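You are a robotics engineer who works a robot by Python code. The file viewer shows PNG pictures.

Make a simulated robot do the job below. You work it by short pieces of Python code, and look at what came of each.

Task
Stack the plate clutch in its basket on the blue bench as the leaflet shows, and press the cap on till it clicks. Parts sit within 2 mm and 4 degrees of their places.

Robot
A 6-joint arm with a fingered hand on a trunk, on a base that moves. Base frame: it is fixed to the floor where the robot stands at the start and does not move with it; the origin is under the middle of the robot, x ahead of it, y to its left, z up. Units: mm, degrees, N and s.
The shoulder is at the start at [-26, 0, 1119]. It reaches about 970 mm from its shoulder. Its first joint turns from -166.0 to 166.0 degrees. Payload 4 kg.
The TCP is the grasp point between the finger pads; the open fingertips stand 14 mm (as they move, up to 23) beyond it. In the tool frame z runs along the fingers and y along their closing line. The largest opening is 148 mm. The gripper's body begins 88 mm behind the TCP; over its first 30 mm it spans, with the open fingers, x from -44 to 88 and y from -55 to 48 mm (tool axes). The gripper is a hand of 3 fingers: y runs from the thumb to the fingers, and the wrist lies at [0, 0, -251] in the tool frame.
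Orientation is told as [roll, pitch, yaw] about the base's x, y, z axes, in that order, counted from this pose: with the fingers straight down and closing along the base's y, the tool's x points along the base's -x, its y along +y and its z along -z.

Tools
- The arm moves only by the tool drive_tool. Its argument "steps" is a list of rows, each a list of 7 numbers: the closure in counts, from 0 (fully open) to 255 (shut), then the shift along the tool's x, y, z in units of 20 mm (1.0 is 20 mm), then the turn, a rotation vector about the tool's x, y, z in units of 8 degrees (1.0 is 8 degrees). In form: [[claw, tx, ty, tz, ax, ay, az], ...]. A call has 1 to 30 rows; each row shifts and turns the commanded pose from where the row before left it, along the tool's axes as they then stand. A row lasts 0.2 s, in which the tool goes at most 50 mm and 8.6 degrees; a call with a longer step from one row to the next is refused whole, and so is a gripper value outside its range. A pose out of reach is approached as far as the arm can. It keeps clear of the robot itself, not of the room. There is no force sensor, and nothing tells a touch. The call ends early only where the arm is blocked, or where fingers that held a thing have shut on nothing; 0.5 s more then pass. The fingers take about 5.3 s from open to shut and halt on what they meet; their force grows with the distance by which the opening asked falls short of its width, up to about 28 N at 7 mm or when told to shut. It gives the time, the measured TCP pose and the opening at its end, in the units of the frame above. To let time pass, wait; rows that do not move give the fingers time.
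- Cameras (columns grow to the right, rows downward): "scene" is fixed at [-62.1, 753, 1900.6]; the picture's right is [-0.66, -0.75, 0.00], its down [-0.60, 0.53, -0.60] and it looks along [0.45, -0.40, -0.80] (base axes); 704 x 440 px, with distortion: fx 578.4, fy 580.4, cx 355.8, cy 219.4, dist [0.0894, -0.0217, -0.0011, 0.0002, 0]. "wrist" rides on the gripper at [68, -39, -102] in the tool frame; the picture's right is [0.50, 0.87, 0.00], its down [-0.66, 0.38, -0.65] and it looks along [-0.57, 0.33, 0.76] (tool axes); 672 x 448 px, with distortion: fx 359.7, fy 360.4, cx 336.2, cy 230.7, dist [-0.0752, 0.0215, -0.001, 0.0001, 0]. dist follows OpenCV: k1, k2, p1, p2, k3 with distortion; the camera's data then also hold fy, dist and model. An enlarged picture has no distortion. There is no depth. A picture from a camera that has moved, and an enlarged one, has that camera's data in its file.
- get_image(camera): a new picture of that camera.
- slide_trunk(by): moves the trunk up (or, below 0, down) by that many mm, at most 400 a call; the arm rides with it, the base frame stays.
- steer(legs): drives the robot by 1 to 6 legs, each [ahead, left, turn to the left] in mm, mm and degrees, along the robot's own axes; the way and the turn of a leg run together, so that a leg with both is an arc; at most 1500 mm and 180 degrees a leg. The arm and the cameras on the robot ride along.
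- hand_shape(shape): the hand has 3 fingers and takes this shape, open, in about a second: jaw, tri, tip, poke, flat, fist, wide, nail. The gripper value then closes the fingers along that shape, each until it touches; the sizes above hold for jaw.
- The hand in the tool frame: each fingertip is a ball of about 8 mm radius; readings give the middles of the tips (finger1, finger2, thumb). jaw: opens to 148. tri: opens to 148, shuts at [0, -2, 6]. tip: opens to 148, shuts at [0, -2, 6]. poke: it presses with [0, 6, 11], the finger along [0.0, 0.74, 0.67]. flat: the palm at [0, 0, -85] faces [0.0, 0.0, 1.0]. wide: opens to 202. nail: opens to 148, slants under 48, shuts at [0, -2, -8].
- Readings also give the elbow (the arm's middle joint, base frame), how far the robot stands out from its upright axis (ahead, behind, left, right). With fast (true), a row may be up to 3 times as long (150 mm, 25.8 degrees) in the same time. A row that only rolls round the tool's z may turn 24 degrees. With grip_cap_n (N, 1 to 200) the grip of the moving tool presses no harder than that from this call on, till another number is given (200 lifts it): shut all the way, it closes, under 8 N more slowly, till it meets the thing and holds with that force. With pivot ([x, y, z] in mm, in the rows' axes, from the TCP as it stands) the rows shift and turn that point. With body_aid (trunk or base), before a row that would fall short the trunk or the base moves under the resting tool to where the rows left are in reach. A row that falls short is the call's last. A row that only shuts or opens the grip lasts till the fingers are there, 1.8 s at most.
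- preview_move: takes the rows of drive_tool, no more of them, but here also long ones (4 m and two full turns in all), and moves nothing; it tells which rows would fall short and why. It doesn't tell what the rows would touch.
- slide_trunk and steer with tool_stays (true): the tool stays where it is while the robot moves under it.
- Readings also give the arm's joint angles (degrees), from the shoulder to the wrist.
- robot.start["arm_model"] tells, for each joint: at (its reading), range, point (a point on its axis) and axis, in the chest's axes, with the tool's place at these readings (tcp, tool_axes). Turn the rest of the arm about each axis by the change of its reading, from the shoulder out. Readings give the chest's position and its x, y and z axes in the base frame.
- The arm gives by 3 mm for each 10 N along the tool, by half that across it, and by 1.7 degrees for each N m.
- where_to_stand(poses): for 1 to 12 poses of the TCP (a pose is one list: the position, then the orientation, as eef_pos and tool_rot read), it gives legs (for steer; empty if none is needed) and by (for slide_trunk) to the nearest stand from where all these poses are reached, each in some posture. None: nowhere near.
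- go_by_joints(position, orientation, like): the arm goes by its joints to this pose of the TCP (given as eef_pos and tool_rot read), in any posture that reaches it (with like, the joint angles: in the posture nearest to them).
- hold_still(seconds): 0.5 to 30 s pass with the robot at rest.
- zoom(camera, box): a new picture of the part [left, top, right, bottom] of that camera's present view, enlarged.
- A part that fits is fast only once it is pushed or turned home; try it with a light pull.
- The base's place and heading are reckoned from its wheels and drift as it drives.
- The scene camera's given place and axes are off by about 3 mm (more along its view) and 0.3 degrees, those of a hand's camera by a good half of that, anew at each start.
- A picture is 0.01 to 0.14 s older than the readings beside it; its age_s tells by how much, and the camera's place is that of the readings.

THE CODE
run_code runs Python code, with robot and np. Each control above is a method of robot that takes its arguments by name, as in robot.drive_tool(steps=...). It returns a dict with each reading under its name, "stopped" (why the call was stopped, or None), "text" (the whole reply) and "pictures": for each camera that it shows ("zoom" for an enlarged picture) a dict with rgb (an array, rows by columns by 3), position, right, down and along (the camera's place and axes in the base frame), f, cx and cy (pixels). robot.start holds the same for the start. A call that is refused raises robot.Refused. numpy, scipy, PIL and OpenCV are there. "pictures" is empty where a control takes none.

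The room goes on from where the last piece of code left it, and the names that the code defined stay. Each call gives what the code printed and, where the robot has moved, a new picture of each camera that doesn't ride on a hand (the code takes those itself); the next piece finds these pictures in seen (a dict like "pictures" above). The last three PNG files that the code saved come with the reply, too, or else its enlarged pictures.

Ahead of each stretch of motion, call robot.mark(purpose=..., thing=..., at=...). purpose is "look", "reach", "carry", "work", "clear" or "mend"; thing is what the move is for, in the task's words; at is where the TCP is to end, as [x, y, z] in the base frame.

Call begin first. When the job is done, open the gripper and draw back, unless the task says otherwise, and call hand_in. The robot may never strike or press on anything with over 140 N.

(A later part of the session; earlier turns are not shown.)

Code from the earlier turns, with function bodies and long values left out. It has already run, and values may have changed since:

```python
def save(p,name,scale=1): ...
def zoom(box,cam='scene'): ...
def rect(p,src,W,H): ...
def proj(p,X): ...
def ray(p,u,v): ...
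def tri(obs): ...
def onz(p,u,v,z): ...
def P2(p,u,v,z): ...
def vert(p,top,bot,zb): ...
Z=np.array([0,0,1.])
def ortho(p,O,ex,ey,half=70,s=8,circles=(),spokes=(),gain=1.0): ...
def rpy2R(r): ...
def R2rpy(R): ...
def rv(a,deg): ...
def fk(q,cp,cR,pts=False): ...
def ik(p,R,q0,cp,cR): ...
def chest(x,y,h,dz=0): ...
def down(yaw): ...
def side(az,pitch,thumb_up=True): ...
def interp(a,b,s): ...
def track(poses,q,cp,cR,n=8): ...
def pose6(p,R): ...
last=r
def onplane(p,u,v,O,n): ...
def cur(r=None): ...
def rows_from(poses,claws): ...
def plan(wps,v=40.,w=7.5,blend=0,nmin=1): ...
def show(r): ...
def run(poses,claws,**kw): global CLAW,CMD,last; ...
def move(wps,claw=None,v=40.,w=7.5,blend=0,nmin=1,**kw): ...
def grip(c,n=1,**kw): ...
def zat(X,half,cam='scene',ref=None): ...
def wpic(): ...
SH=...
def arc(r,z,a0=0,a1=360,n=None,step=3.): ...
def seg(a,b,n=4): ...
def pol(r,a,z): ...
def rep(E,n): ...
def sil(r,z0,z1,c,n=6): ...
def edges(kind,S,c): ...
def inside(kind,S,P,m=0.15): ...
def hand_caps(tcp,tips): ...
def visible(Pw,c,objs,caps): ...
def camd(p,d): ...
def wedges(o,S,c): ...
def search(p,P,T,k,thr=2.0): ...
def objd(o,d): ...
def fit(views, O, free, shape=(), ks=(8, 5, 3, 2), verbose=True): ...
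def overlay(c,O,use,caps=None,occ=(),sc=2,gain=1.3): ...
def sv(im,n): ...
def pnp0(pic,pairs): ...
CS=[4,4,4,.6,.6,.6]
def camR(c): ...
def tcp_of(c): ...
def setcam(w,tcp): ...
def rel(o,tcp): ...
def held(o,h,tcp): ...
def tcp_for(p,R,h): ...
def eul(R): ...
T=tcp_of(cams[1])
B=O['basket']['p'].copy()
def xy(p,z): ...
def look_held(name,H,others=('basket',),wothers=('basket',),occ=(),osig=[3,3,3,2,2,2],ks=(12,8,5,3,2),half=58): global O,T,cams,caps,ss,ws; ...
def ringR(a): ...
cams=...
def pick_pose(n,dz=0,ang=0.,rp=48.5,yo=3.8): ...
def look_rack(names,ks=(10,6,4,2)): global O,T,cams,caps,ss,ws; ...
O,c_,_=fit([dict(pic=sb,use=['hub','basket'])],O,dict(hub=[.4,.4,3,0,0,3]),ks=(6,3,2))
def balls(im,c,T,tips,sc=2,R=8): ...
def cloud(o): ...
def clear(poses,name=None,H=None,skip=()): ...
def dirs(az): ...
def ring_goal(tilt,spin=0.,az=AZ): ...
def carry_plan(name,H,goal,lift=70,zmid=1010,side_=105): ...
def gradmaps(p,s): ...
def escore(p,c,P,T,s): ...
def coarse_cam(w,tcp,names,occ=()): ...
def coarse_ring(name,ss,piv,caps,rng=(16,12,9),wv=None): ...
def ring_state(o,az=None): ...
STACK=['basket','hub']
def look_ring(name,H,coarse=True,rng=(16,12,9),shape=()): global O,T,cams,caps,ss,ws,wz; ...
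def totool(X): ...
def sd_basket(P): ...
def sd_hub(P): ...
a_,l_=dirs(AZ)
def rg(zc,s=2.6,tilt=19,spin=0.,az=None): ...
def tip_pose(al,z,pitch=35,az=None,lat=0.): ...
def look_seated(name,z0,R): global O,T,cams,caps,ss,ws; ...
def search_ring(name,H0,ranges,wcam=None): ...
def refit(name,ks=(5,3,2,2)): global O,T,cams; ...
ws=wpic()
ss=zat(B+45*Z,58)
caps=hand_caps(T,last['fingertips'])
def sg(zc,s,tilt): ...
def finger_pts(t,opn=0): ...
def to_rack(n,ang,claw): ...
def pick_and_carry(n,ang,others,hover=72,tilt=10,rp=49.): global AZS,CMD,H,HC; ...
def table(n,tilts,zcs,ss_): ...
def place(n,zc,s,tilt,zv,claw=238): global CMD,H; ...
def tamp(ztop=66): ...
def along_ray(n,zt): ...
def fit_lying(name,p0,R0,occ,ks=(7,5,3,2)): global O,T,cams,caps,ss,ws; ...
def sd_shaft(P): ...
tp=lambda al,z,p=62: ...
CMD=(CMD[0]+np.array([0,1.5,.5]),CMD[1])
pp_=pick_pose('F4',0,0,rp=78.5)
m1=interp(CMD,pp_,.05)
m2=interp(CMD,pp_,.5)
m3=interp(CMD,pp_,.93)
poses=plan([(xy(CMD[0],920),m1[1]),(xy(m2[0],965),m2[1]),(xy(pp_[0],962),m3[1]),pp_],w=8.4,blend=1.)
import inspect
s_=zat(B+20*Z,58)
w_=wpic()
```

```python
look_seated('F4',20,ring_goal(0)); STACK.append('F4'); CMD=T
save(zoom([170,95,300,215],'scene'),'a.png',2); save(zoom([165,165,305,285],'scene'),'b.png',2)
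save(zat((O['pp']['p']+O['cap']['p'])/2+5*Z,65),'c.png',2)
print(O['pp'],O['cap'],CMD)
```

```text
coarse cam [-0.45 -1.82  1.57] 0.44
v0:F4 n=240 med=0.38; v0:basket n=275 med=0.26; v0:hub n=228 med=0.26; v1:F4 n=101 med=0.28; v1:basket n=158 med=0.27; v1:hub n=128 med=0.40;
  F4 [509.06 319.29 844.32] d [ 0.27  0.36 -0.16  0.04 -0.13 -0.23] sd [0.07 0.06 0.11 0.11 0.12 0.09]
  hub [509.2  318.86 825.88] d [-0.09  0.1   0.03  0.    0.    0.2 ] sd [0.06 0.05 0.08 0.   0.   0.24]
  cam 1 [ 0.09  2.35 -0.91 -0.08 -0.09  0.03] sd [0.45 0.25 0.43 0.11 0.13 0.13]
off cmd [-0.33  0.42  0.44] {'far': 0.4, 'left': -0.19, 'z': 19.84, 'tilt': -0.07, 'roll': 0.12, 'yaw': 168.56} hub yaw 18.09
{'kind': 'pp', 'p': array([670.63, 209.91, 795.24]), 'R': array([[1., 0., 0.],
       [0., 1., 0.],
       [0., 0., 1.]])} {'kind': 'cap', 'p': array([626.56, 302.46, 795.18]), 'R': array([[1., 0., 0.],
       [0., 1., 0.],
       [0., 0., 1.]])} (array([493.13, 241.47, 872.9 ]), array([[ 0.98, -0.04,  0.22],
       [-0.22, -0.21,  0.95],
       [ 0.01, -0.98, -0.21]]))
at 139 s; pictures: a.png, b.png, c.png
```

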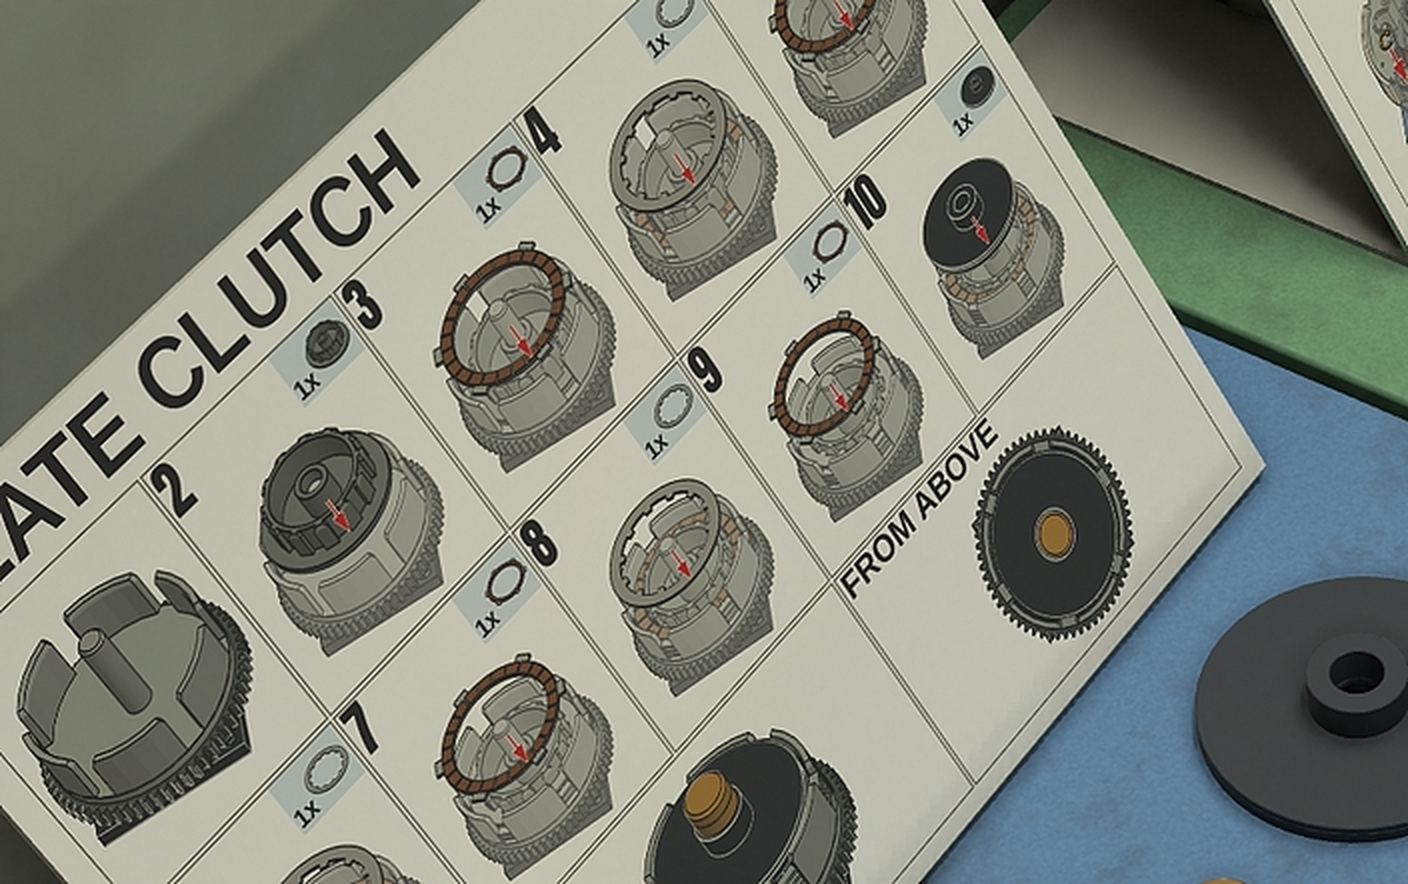

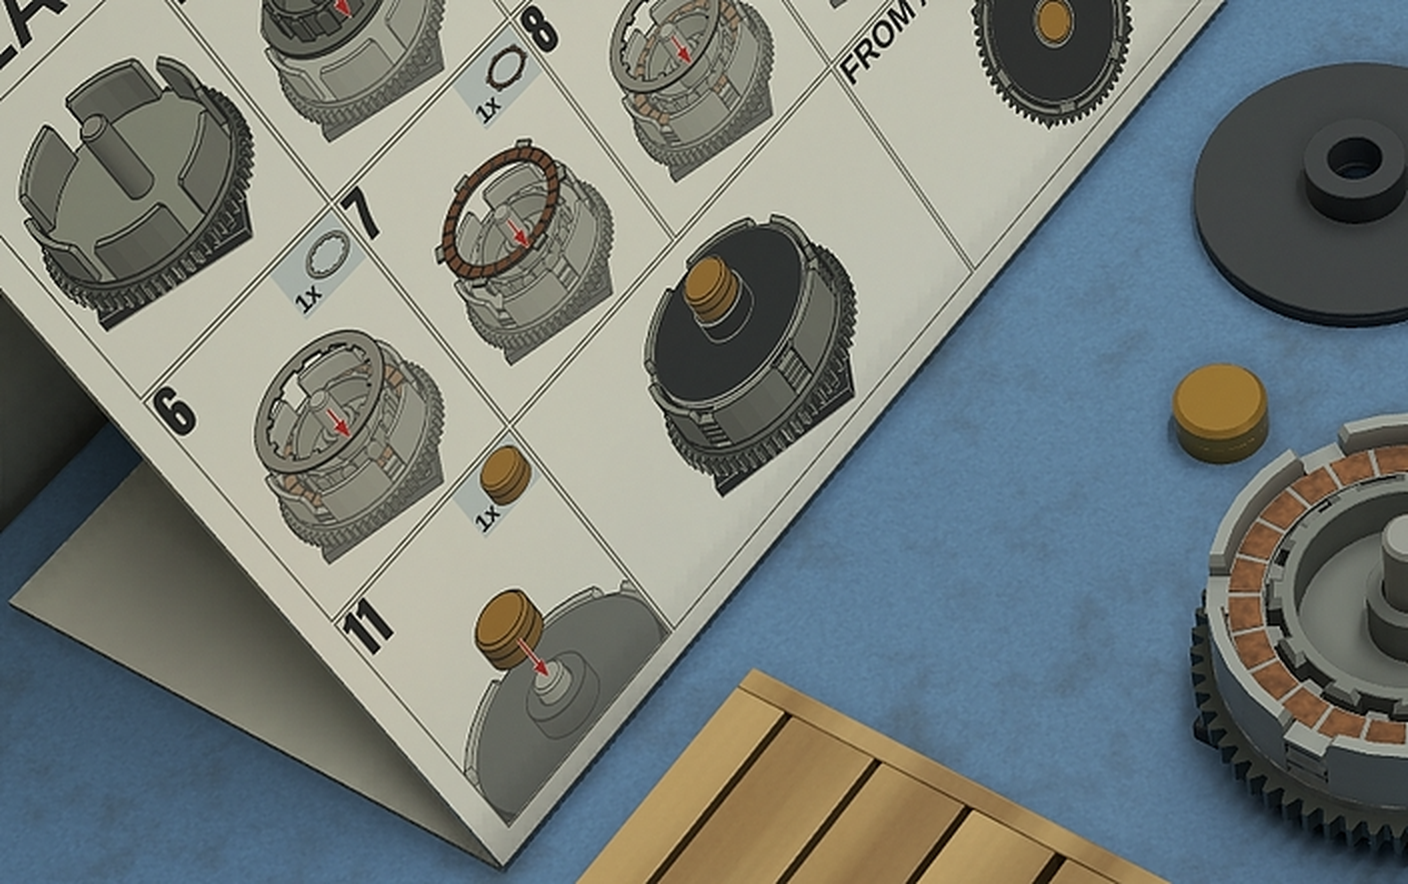

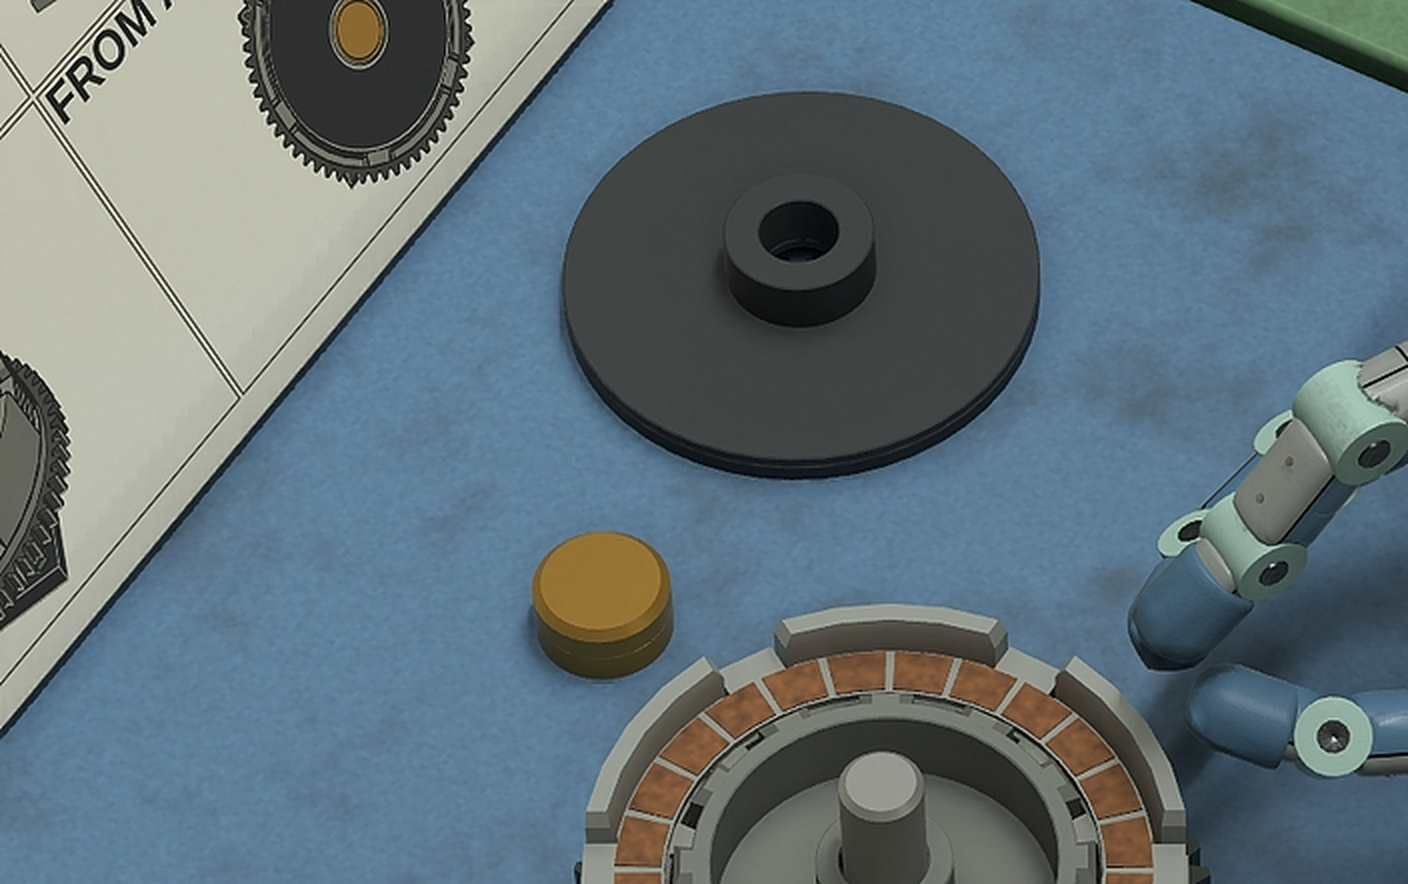

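```python
PP=O['pp']['p'].copy()
for yaw in (168,110,48):
    goal=(PP+75*Z,down(yaw))
    mid=interp(CMD,goal,.35); mid=(mid[0]+45*Z,mid[1])
    poses=plan([mid,goal],v=35,w=7.5,blend=3)
    r=robot.preview_move(steps=rows_from(poses,[160]*(len(poses)-1)))
    print(yaw,len(poses),r['text'])
    clear(poses)
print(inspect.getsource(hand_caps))
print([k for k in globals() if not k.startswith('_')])
print(SH)
```

```text
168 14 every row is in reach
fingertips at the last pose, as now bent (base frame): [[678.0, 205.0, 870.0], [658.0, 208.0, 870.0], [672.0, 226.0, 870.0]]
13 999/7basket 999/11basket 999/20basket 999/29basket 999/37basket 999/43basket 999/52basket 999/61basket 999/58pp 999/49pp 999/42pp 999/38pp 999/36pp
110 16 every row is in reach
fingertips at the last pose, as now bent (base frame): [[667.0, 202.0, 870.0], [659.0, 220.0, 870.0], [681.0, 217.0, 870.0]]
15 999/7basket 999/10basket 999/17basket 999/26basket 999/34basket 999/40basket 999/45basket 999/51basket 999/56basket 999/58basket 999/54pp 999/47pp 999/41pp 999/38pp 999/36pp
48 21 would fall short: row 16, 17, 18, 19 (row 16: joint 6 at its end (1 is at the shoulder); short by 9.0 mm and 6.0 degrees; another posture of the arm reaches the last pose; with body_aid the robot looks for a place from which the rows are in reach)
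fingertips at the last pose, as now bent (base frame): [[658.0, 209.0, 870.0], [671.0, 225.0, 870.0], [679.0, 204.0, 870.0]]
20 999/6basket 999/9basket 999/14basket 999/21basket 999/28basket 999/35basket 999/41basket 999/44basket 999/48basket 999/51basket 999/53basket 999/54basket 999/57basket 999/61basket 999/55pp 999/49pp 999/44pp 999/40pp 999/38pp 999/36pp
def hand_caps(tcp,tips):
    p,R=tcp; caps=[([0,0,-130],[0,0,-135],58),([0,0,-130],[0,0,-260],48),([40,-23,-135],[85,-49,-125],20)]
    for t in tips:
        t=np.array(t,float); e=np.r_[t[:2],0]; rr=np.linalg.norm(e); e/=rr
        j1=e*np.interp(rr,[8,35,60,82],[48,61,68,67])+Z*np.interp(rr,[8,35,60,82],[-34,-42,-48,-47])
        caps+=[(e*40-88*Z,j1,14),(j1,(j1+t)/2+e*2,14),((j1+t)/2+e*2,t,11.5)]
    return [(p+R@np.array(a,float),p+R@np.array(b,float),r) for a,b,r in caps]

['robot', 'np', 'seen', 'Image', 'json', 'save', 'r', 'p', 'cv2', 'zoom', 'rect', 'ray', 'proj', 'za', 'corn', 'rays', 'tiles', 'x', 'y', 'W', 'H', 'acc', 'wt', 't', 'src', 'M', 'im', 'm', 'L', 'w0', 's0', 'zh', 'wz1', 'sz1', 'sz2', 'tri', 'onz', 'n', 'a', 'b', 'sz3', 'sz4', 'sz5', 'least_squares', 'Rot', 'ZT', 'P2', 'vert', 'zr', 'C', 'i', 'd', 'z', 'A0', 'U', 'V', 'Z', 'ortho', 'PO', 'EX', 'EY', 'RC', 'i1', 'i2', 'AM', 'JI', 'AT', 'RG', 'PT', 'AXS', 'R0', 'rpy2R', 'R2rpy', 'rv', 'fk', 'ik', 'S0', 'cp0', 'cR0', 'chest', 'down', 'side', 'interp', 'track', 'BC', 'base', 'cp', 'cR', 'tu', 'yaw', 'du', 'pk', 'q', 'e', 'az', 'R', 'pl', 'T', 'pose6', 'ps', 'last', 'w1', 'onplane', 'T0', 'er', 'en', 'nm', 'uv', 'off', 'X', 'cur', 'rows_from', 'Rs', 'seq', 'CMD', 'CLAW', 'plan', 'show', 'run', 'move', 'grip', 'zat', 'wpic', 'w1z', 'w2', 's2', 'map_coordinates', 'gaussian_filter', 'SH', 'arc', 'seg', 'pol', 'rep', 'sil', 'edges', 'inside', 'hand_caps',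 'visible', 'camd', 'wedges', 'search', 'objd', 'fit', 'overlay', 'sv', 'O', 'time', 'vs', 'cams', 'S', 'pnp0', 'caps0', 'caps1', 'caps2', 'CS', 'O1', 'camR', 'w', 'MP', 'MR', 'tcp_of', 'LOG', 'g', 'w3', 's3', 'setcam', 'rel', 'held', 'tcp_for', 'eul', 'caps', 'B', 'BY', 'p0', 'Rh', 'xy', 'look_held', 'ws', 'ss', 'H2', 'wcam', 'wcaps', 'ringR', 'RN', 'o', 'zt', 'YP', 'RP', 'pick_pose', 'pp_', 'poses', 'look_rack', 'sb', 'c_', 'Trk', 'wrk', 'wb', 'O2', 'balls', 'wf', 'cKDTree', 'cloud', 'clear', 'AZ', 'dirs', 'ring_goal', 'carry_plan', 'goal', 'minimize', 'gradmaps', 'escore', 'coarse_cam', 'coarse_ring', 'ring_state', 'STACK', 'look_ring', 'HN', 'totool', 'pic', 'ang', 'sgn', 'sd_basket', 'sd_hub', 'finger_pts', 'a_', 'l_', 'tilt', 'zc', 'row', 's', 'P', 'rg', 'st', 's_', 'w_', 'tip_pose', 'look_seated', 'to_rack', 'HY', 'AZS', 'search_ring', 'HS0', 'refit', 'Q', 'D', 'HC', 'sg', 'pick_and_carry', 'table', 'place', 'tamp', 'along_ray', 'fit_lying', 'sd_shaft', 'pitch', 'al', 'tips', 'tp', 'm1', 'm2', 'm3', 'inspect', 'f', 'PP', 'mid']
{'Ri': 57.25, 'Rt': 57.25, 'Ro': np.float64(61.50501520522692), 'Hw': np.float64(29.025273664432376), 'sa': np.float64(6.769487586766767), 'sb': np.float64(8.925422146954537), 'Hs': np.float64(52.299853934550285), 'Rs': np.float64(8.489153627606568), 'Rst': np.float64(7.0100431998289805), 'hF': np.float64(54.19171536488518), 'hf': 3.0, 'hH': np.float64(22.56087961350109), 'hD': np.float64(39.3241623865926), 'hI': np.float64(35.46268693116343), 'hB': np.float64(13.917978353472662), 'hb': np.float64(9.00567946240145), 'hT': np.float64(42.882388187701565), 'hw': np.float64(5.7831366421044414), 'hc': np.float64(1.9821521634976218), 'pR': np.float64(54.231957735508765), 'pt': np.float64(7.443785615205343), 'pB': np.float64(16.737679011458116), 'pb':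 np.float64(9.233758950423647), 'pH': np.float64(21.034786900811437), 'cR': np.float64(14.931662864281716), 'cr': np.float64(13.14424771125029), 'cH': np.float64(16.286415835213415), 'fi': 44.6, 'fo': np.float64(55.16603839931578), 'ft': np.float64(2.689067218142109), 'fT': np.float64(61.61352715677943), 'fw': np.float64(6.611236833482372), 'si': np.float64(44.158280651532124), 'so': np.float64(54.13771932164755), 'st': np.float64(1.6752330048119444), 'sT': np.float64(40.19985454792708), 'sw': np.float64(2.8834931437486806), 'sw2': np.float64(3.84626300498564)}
at 139 s; pictures: scene
```

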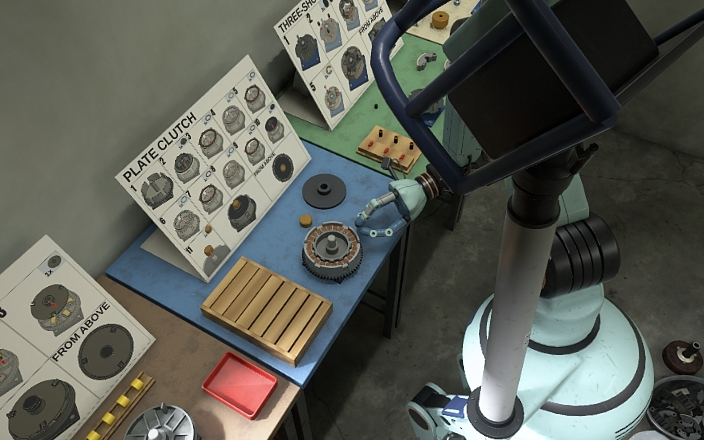

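```python
sc=seen['scene']
bl=onz(sc,(209,283),795) if onz.__code__.co_argcount==3 else None
print(bl)
```

```text
None
at 139 s; pictures: none, as the robot has not moved
```

```python
bl=onz(sc,209,283,795); br=onz(sc,310,157,795); e=(br-bl)/np.linalg.norm(br-bl); c=np.array(sc['position'])
d=ray(sc,115,177); tl=c+d*((bl-c)@e)/(d@e); d=ray(sc,247,54); tr=c+d*((br-c)@e)/(d@e)
print(bl,br,tl,tr)
up=(tr-br)/np.linalg.norm(tr-br); LN=np.cross(e,up); print(up,LN)
for yaw in (140,155,168,185):
    for nm in ('pp','cap'):
        t=(O[nm]['p']+20*Z,down(yaw))
        cs=hand_caps(t,[[33,19,6],[-33,19,6],[0,-38,6]])
        print(yaw,nm,[round(min((p-br)@LN,(q-br)@LN)-r) for p,q,r in cs])
```

```text
[639.63 562.85 795.  ] [785.75 162.7  795.  ] [ 778.79  613.67 1064.98] [ 923.73  213.08 1058.96]
[0.46 0.17 0.87] [-0.82 -0.3   0.49]
140 pp [95, 105, 57, 97, 85, 76, 144, 124, 105, 50, 46, 47]
140 cap [104, 114, 65, 105, 94, 84, 152, 133, 113, 59, 54, 55]
155 pp [95, 105, 48, 83, 73, 67, 149, 129, 108, 59, 53, 52]
155 cap [104, 114, 57, 91, 82, 76, 158, 137, 116, 67, 61, 61]
168 pp [95, 105, 45, 72, 64, 60, 151, 130, 109, 68, 61, 58]
168 cap [104, 114, 54, 80, 72, 69, 159, 139, 117, 77, 69, 67]
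185 pp [95, 105, 48, 59, 53, 52, 149, 129, 108, 83, 73, 67]
185 cap [104, 114, 57, 67, 61, 61, 158, 137, 116, 91, 82, 76]
at 139 s; pictures: none, as the robot has not moved
```

```python
RD=down(168)
robot.mark(purpose='reach',thing='pressure plate',at=[float(x) for x in (PP+23*Z).round()])
goal=(PP+55*Z,RD)
m0=interp(CMD,goal,.15); m0=(m0[0]+28*Z-6*a_,m0[1])
m1=interp(CMD,goal,.9); m1=(xy(m1[0],PP[2]+95),RD)
poses=plan([m0,m1,goal],v=30,w=7,blend=1.8)
clear(poses)
n=len(poses)-1
run(poses,[238,238]+[165]*(n-2))
def look_part(name,others=(),osig=[1,1,.3,0,0,0],ks=(10,7,5,3,2),half=60):
    global O,T,cams,caps,ws,ss
    ws=wpic(); T=coarse_cam(ws,CMD,[name]+list(others)); ss=zat(O[name]['p']+20*Z,half); caps=hand_caps(T,last['fingertips'])
    vs=[dict(pic=ss,use=[name]+list(others),caps=caps),dict(pic=setcam(ws,T),use=[name]+list(others),caps=caps,sig=CS)]
    O,cams,S=fit(vs,O,{name:osig},ks=ks)
    T=tcp_of(cams[1]); print('off cmd',T[0]-CMD[0],'tcp-part',T[0]-O[name]['p'],R2rpy(T[1]))
    sv(overlay(cams[0],O,[name]+list(others),caps,()),'a.png'); sv(overlay(cams[1],O,[name]+list(others),caps,()),'b.png')
look_part('pp',('cap',))
```

```text
15 999/7basket 999/13basket 999/21basket 999/27basket 999/34basket 999/39basket 999/44basket 999/52basket 999/61basket 999/62pp 999/57pp 999/48pp 999/41pp 999/25pp 999/16pp
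t 142.2 pos [670.4 212.8 856.3] rot [-0.3, 0.2, 168.4] err [-0.23  2.89  6.06] [ 0.25 -0.26  0.4 ] open 52.3 tips [[28.5, 17.6, 5.7], [-28.9, 16.7, 5.6], [0.3, -34.4, 6.2]] q [-5.0, 41.0, 0.0, 88.9, -0.7, 41.9, 107.3] stopped None
coarse cam [ 2.27 -0.31  0.86] 0.54
v0:pp n=160 med=0.22; v0:cap n=44 med=0.26; v1:pp n=154 med=0.25;
  pp [670.56 209.93 795.27] d [-0.07  0.02  0.03  0.    0.    0.  ] sd [0.19 0.15 0.28 0.   0.   0.  ]
  cam 1 [ 0.25 -0.4   0.13  0.05 -0.01  0.01] sd [0.61 1.03 0.51 0.25 0.21 0.59]
off cmd [ 2.54 -0.64  0.96] tcp-part [ 2.61 -0.66 55.93] [ -0.05  -0.   168.01]
at 142 s; pictures: scene, a.png, b.png
```

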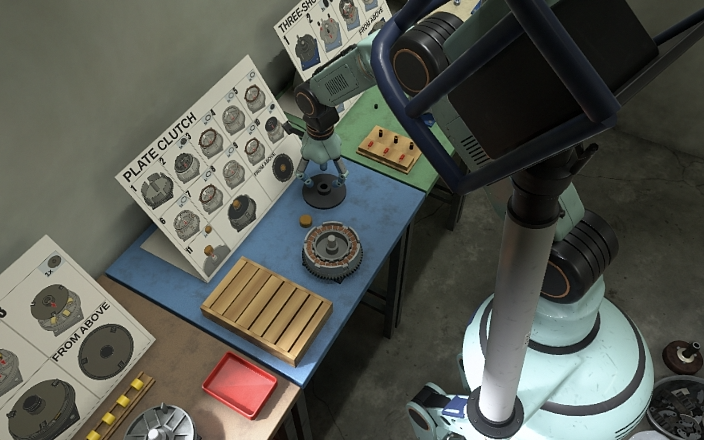

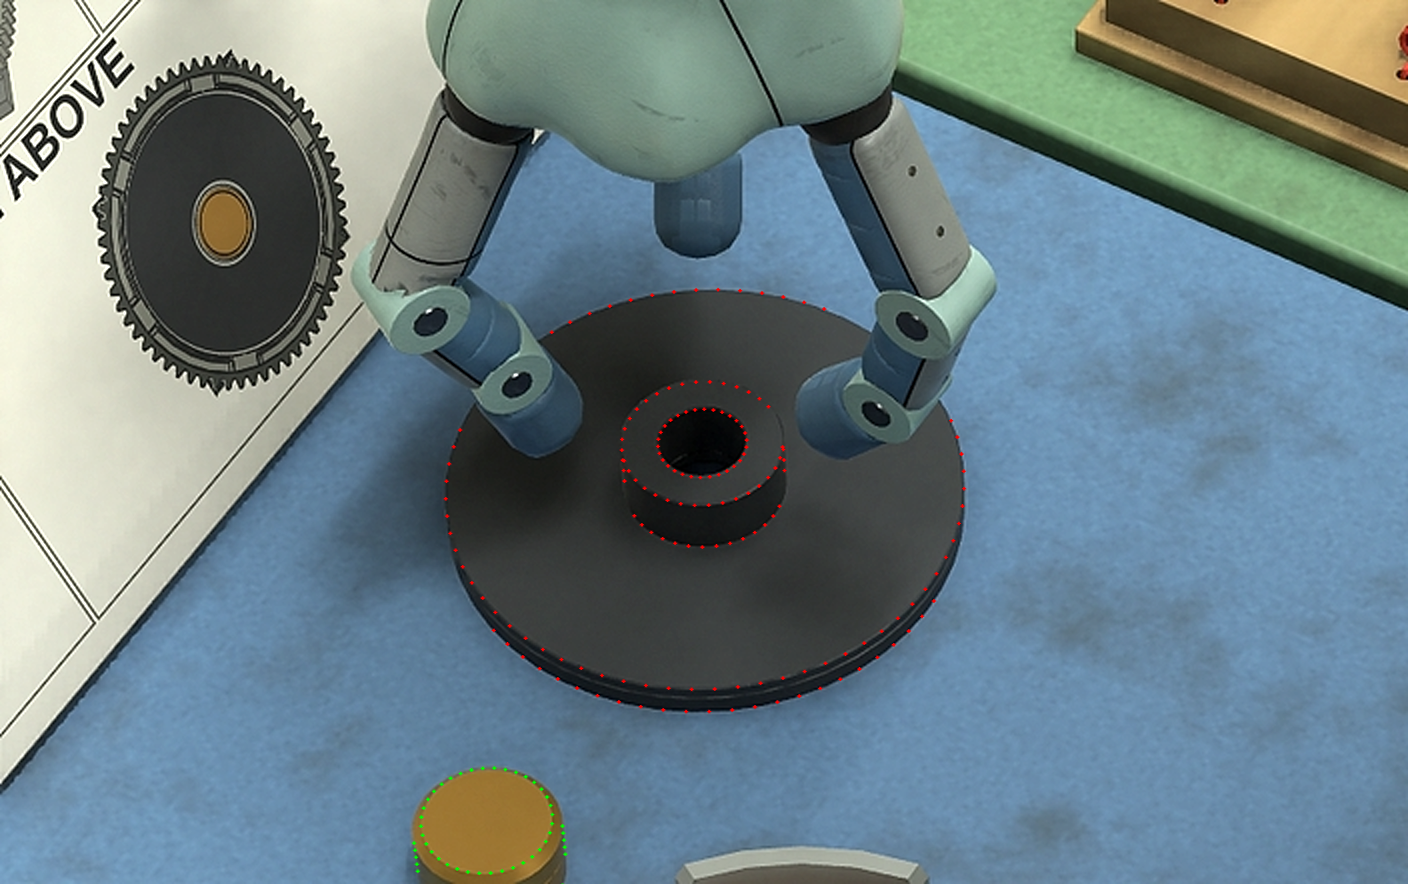

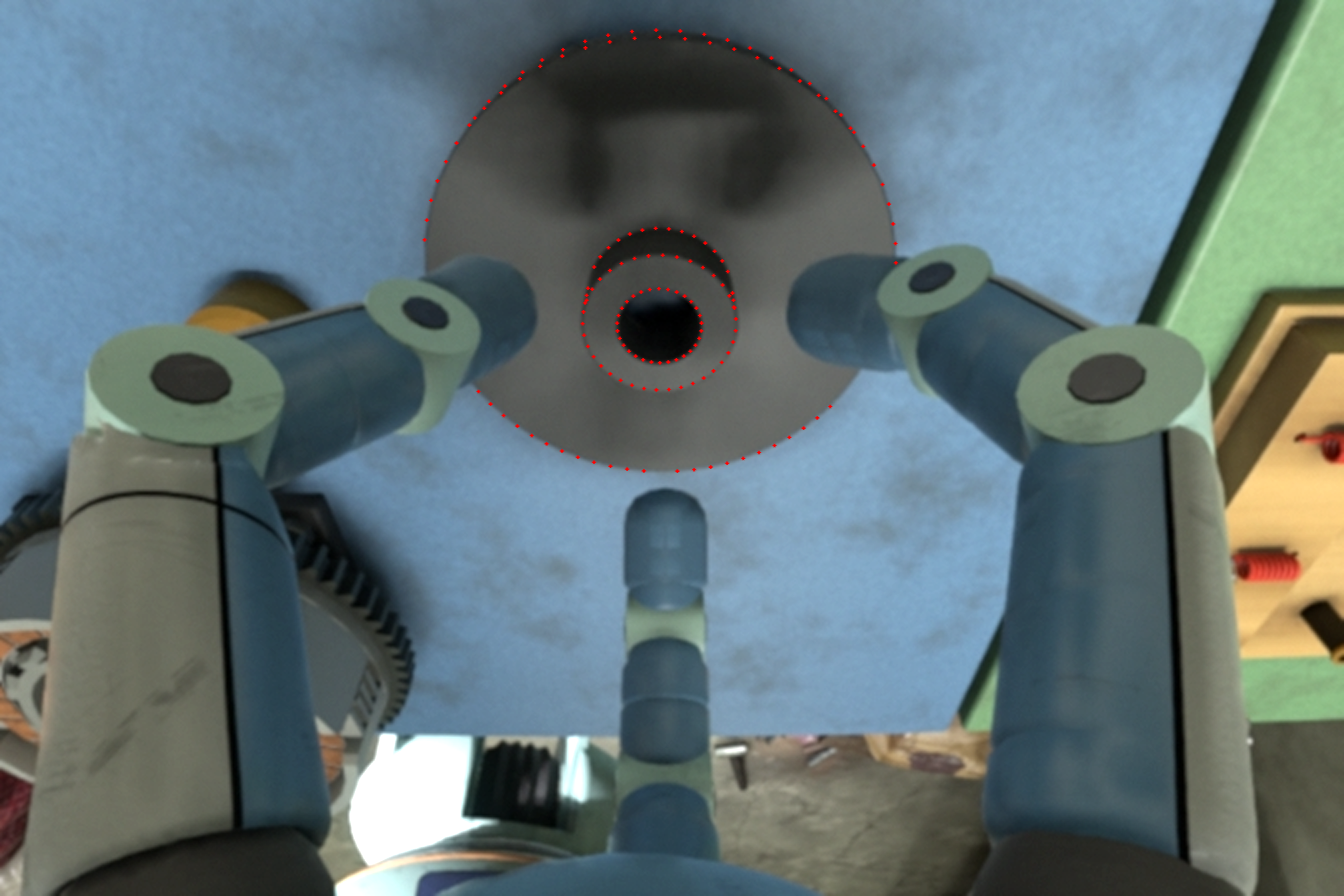

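```python
CMD=T; PP=O['pp']['p'].copy()
move([(PP+22*Z,RD)],v=12)
grip(255,grip_cap_n=20)
look_part('pp',osig=[2,2,1,1,1,0])
```

```text
t 143.4 pos [666.  213.2 823.3] rot [-0.3, 0.3, 168.4] err [-4.56  3.27  6.03] [ 0.23 -0.36  0.4 ] open 52.5 tips [[28.8, 14.3, 4.4], [-28.4, 18.0, 4.6], [0.3, -34.4, 6.2]] q [-5.1, 44.3, 0.0, 89.1, -0.8, 38.4, 107.4] stopped None
t 145.4 pos [666.2 213.1 823.1] rot [0.0, 0.3, 168.4] err [-4.36  3.17  5.83] [-0.06 -0.29  0.4 ] open 30.0 tips [[20.7, 11.3, 5.1], [-19.0, 9.1, 5.5], [0.0, -20.7, 4.2]] q [-5.1, 44.4, 0.0, 88.9, -1.0, 38.6, 107.6] stopped None
coarse cam [-0.31  0.95  0.  ] 0.54
v0:pp n=115 med=0.20; v1:pp n=118 med=0.43;
  pp [670.78 209.9  795.63] d [ 0.22 -0.04  0.36  0.17 -0.36  0.  ] sd [0.58 0.44 0.83 0.33 0.31 0.  ]
  cam 1 [ 0.5  -0.4   0.64 -0.04  0.12  0.02] sd [0.79 1.06 0.95 0.36 0.34 0.59]
off cmd [-0.02  0.45  0.82] tcp-part [-0.24  0.49 22.45] [  0.07  -0.11 168.02]
at 145 s; pictures: scene, a.png, b.png
```

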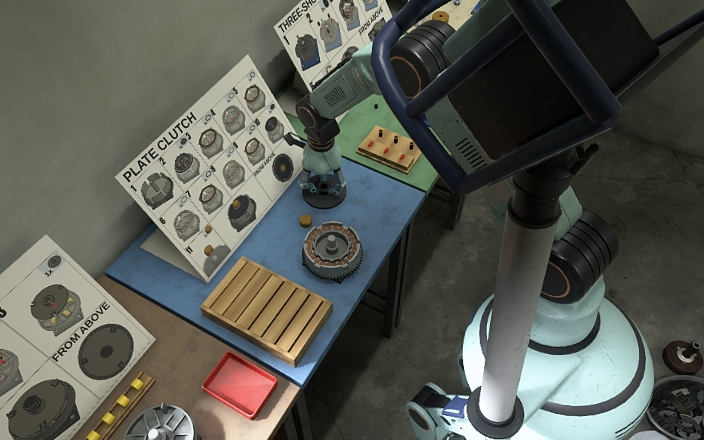

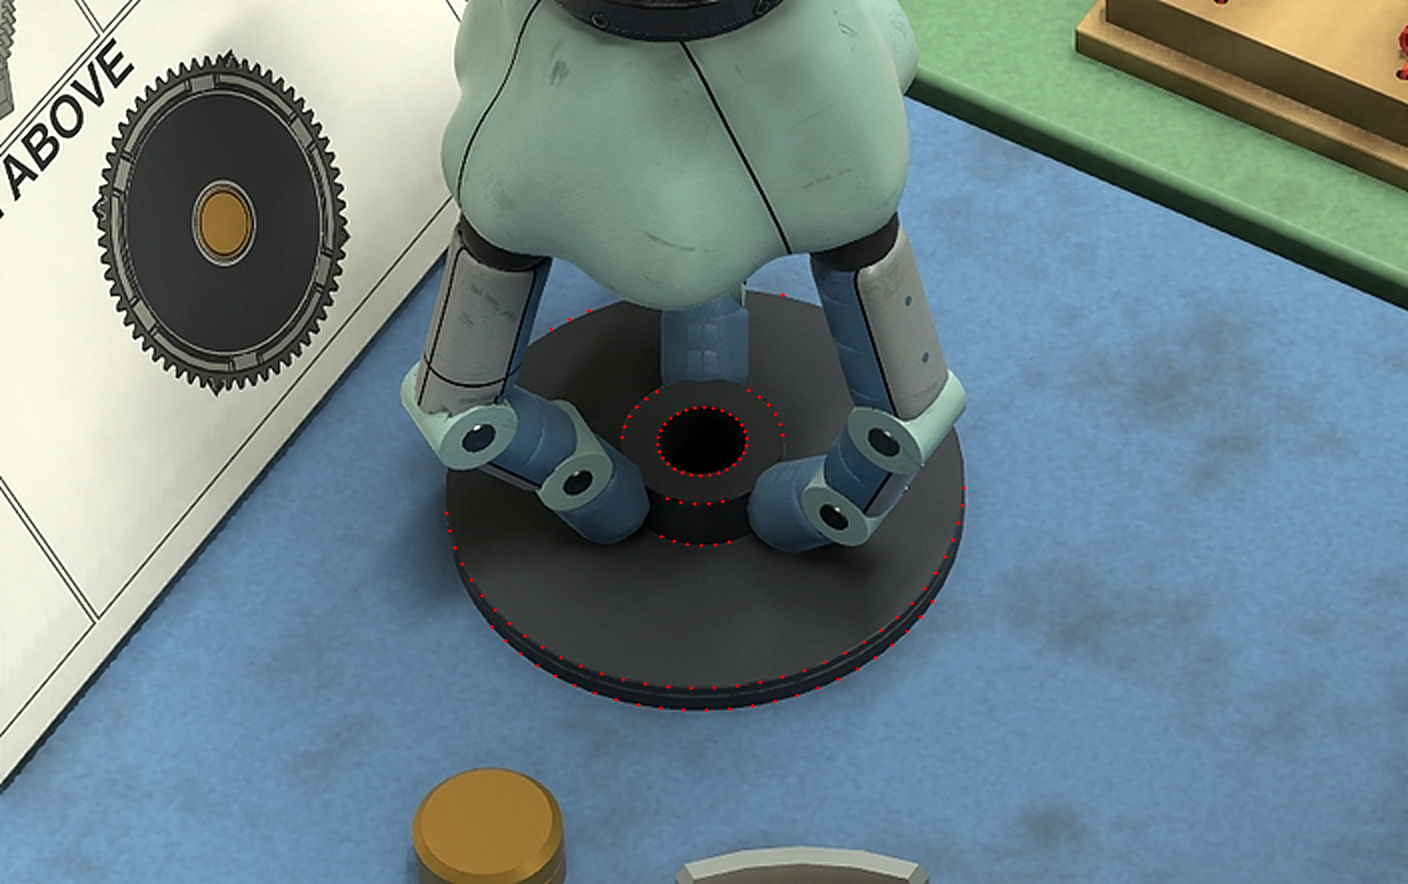

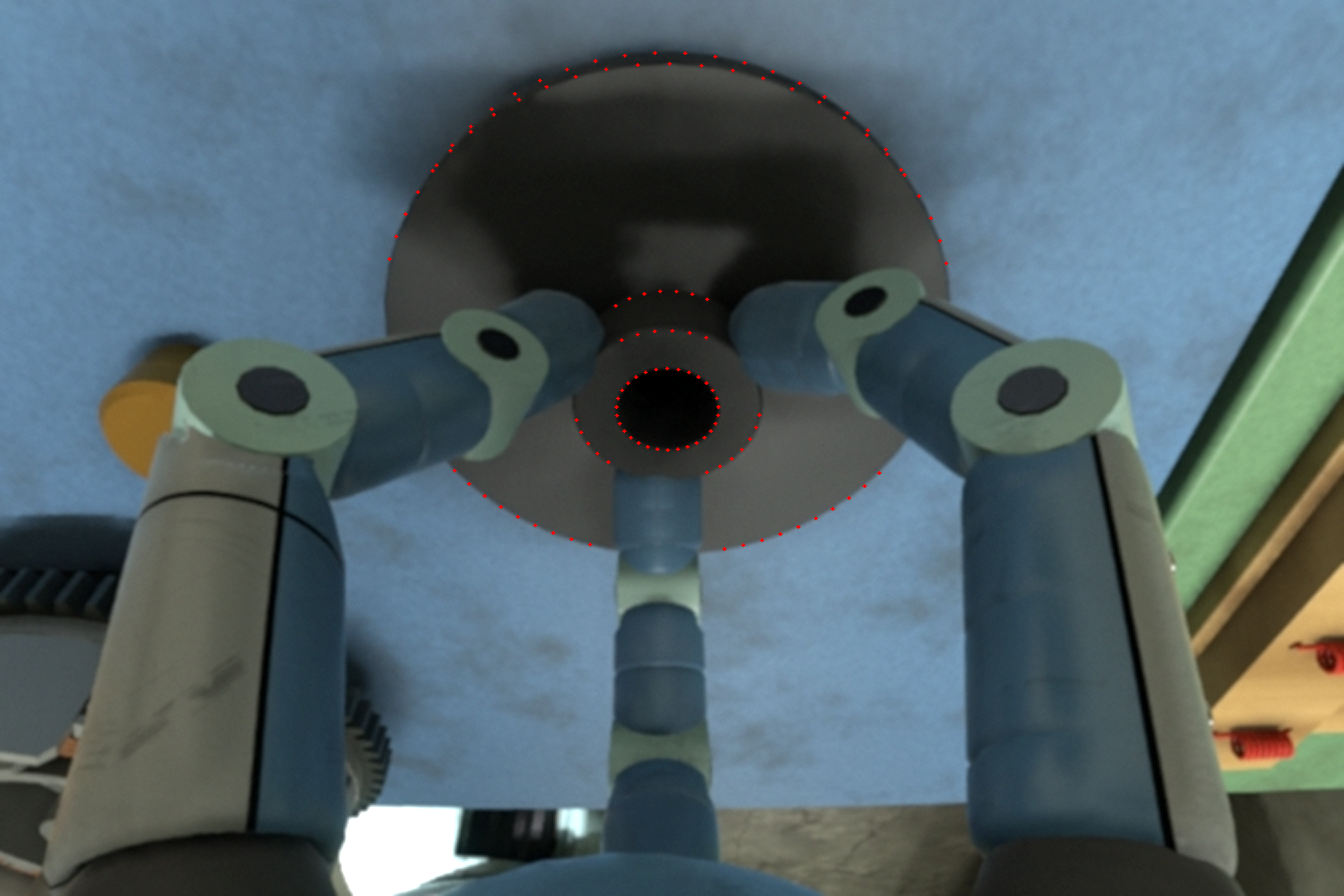

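```python
CMD=T; H=rel(O['pp'],T)
I3=np.eye(3)
pg=lambda z,d=np.zeros(3): tcp_for(B+z*Z+d,I3,H)
robot.mark(purpose='carry',thing='pressure plate',at=[float(x) for x in pg(21.5)[0].round()])
g=pg(62); top=pg(80)
w1_=(CMD[0]+40*Z,CMD[1]); w2_=(xy(CMD[0]*.7+g[0]*.3,top[0][2]),g[1])
poses=plan([w1_,w2_,top,g],v=24,blend=1.2)
clear(poses,'pp',H)
run(poses,[255]*(len(poses)-1))
save(zat(B+45*Z,62),'a.png',2); save(wpic(),'b.png',2)
```

```text
14 35cap/53cap 35cap/58cap 41cap/67cap 51cap/71cap 54basket/78cap 53basket/76basket 54basket/69basket 51basket/61basket 38basket/57basket 35basket/44basket 35basket/35basket 33basket/30basket 27basket/26basket 20basket/19basket
t 148.6 pos [503.7 321.5 910.4] rot [0.2, -0.1, 168.4] err [-4.99  2.01  1.46] [ 0.04 -0.35  0.38] open 29.8 tips [[20.7, 11.3, 5.1], [-19.6, 10.2, 5.2], [0.0, -20.7, 4.2]] q [-22.4, 21.1, 0.0, 118.6, -5.6, 33.2, 128.7] stopped None
at 149 s; pictures: scene, a.png, b.png
```

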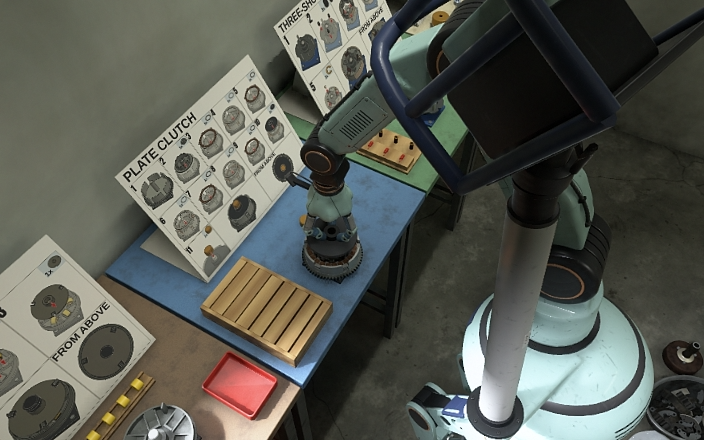

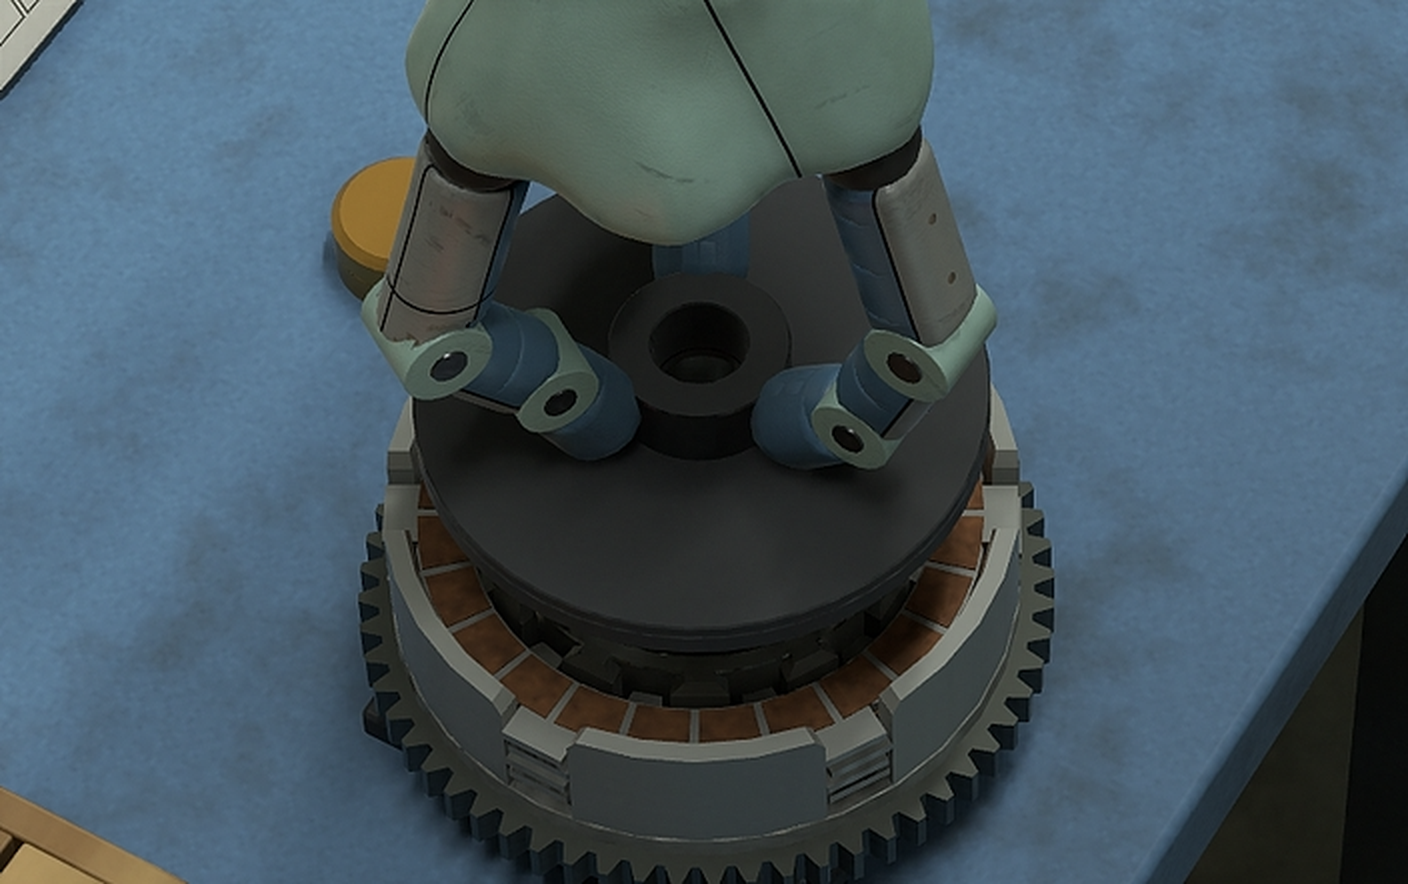

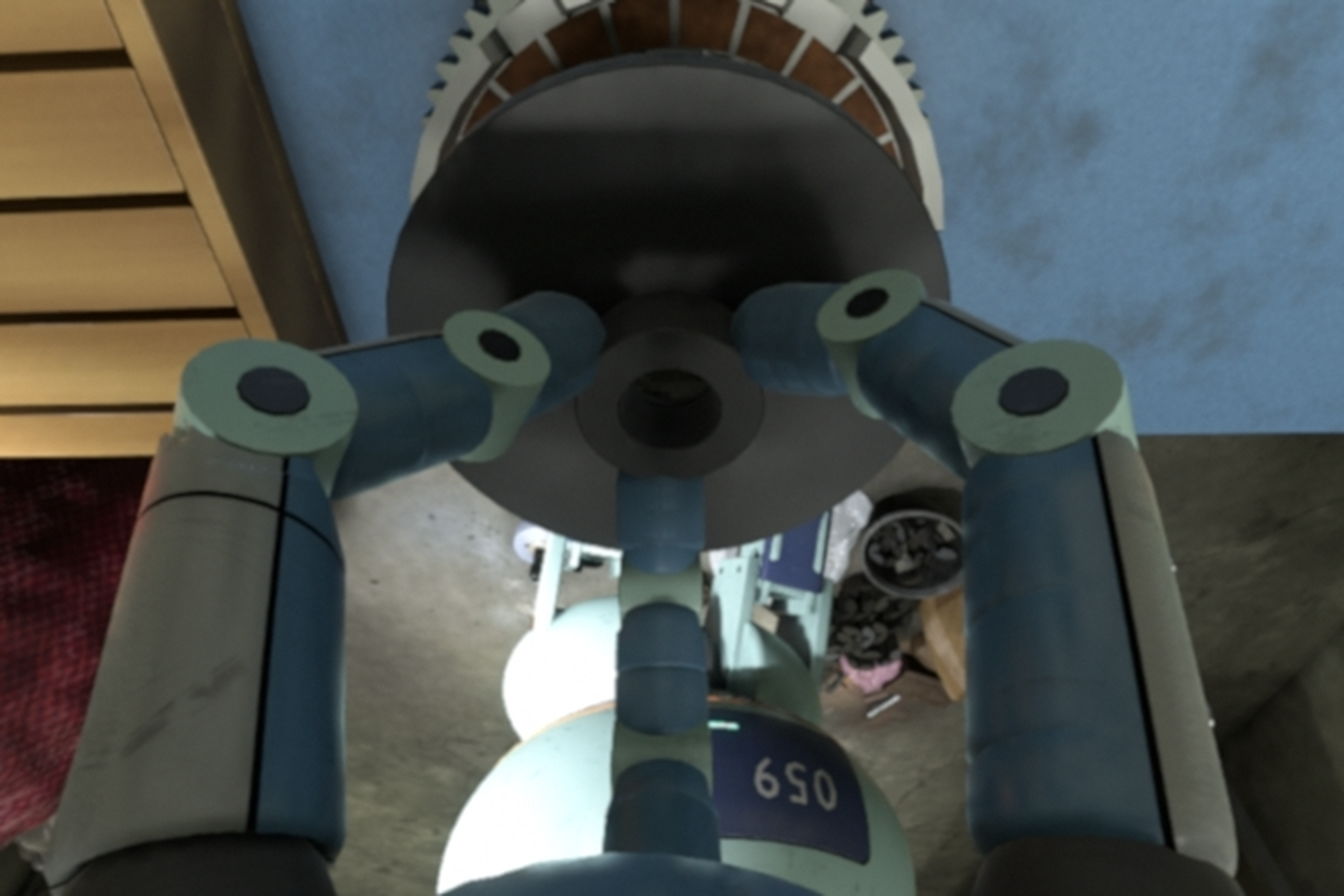

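```python
def look_top(name,H,guess,others=('basket','F4'),osig=[3,3,3,1,1,0],ks=(9,7,5,3,2),half=62):
    global O,T,cams,caps,ws,ss
    ws=wpic(); T=(CMD[0]+guess,CMD[1]); O[name]=held(O[name],H,T); ss=zat((O[name]['p']+B+25*Z)/2,half); caps=hand_caps(T,last['fingertips'])
    vs=[dict(pic=ss,use=[name]+list(others),caps=caps),dict(pic=setcam(ws,T),use=[name]+list(others),caps=caps,sig=CS)]
    O,cams,S=fit(vs,O,{name:osig},ks=ks)
    T=tcp_of(cams[1]); H2=rel(O[name],T)
    print('off cmd',T[0]-CMD[0],R2rpy(T[1]),'in hand',H2[0],'was',H[0],'part-B',O[name]['p']-B,'eul',eul(O[name]['R']))
    sv(overlay(cams[0],O,[name]+list(others),caps),'a.png'); sv(overlay(cams[1],O,[name]+list(others),caps),'b.png')
    return H2
H_a=look_top('pp',H,np.array([0,0,0.]))
H_b=look_top('pp',H,np.array([-.6,-.7,-3.5]))
```

```text
v0:pp n=111 med=0.52; v0:basket n=158 med=0.26; v0:F4 n=96 med=0.34; v1:pp n=113 med=0.36; v1:basket n=57 med=0.31; v1:F4 n=44 med=0.77;
  pp [505.84 319.78 884.48] d [-2.95  0.85 -2.    0.4  -0.12  0.  ] sd [0.13 0.13 0.29 0.22 0.25 0.  ]
  cam 1 [-2.94  1.67 -1.7  -0.13 -0.05  0.15] sd [0.47 0.51 0.4  0.16 0.17 0.17]
off cmd [-2.78  1.25 -1.72] [  0.42  -0.36 168.16] in hand [ 0.27  0.79 22.74] was [ 0.38  0.41 22.45] part-B [-2.95  0.85 60.  ] eul [ 0.4  -0.12 -0.  ]
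v0:pp n=118 med=0.43; v0:basket n=154 med=0.22; v0:F4 n=95 med=0.32; v1:pp n=119 med=0.39; v1:basket n=59 med=0.43; v1:F4 n=45 med=0.74;
  pp [505.74 319.84 884.56] d [-2.46  1.6   1.57  0.25 -0.16  0.  ] sd [0.13 0.13 0.29 0.22 0.24 0.  ]
  cam 1 [-2.45  2.51  1.86 -0.19 -0.06  0.11] sd [0.46 0.52 0.41 0.16 0.17 0.18]
off cmd [-2.9   1.34 -1.64] [  0.48  -0.34 168.12] in hand [ 0.28  0.79 22.74] was [ 0.38  0.41 22.45] part-B [-3.06  0.9  60.07] eul [ 0.25 -0.16 -0.  ]
at 149 s; pictures: a.png, b.png
```

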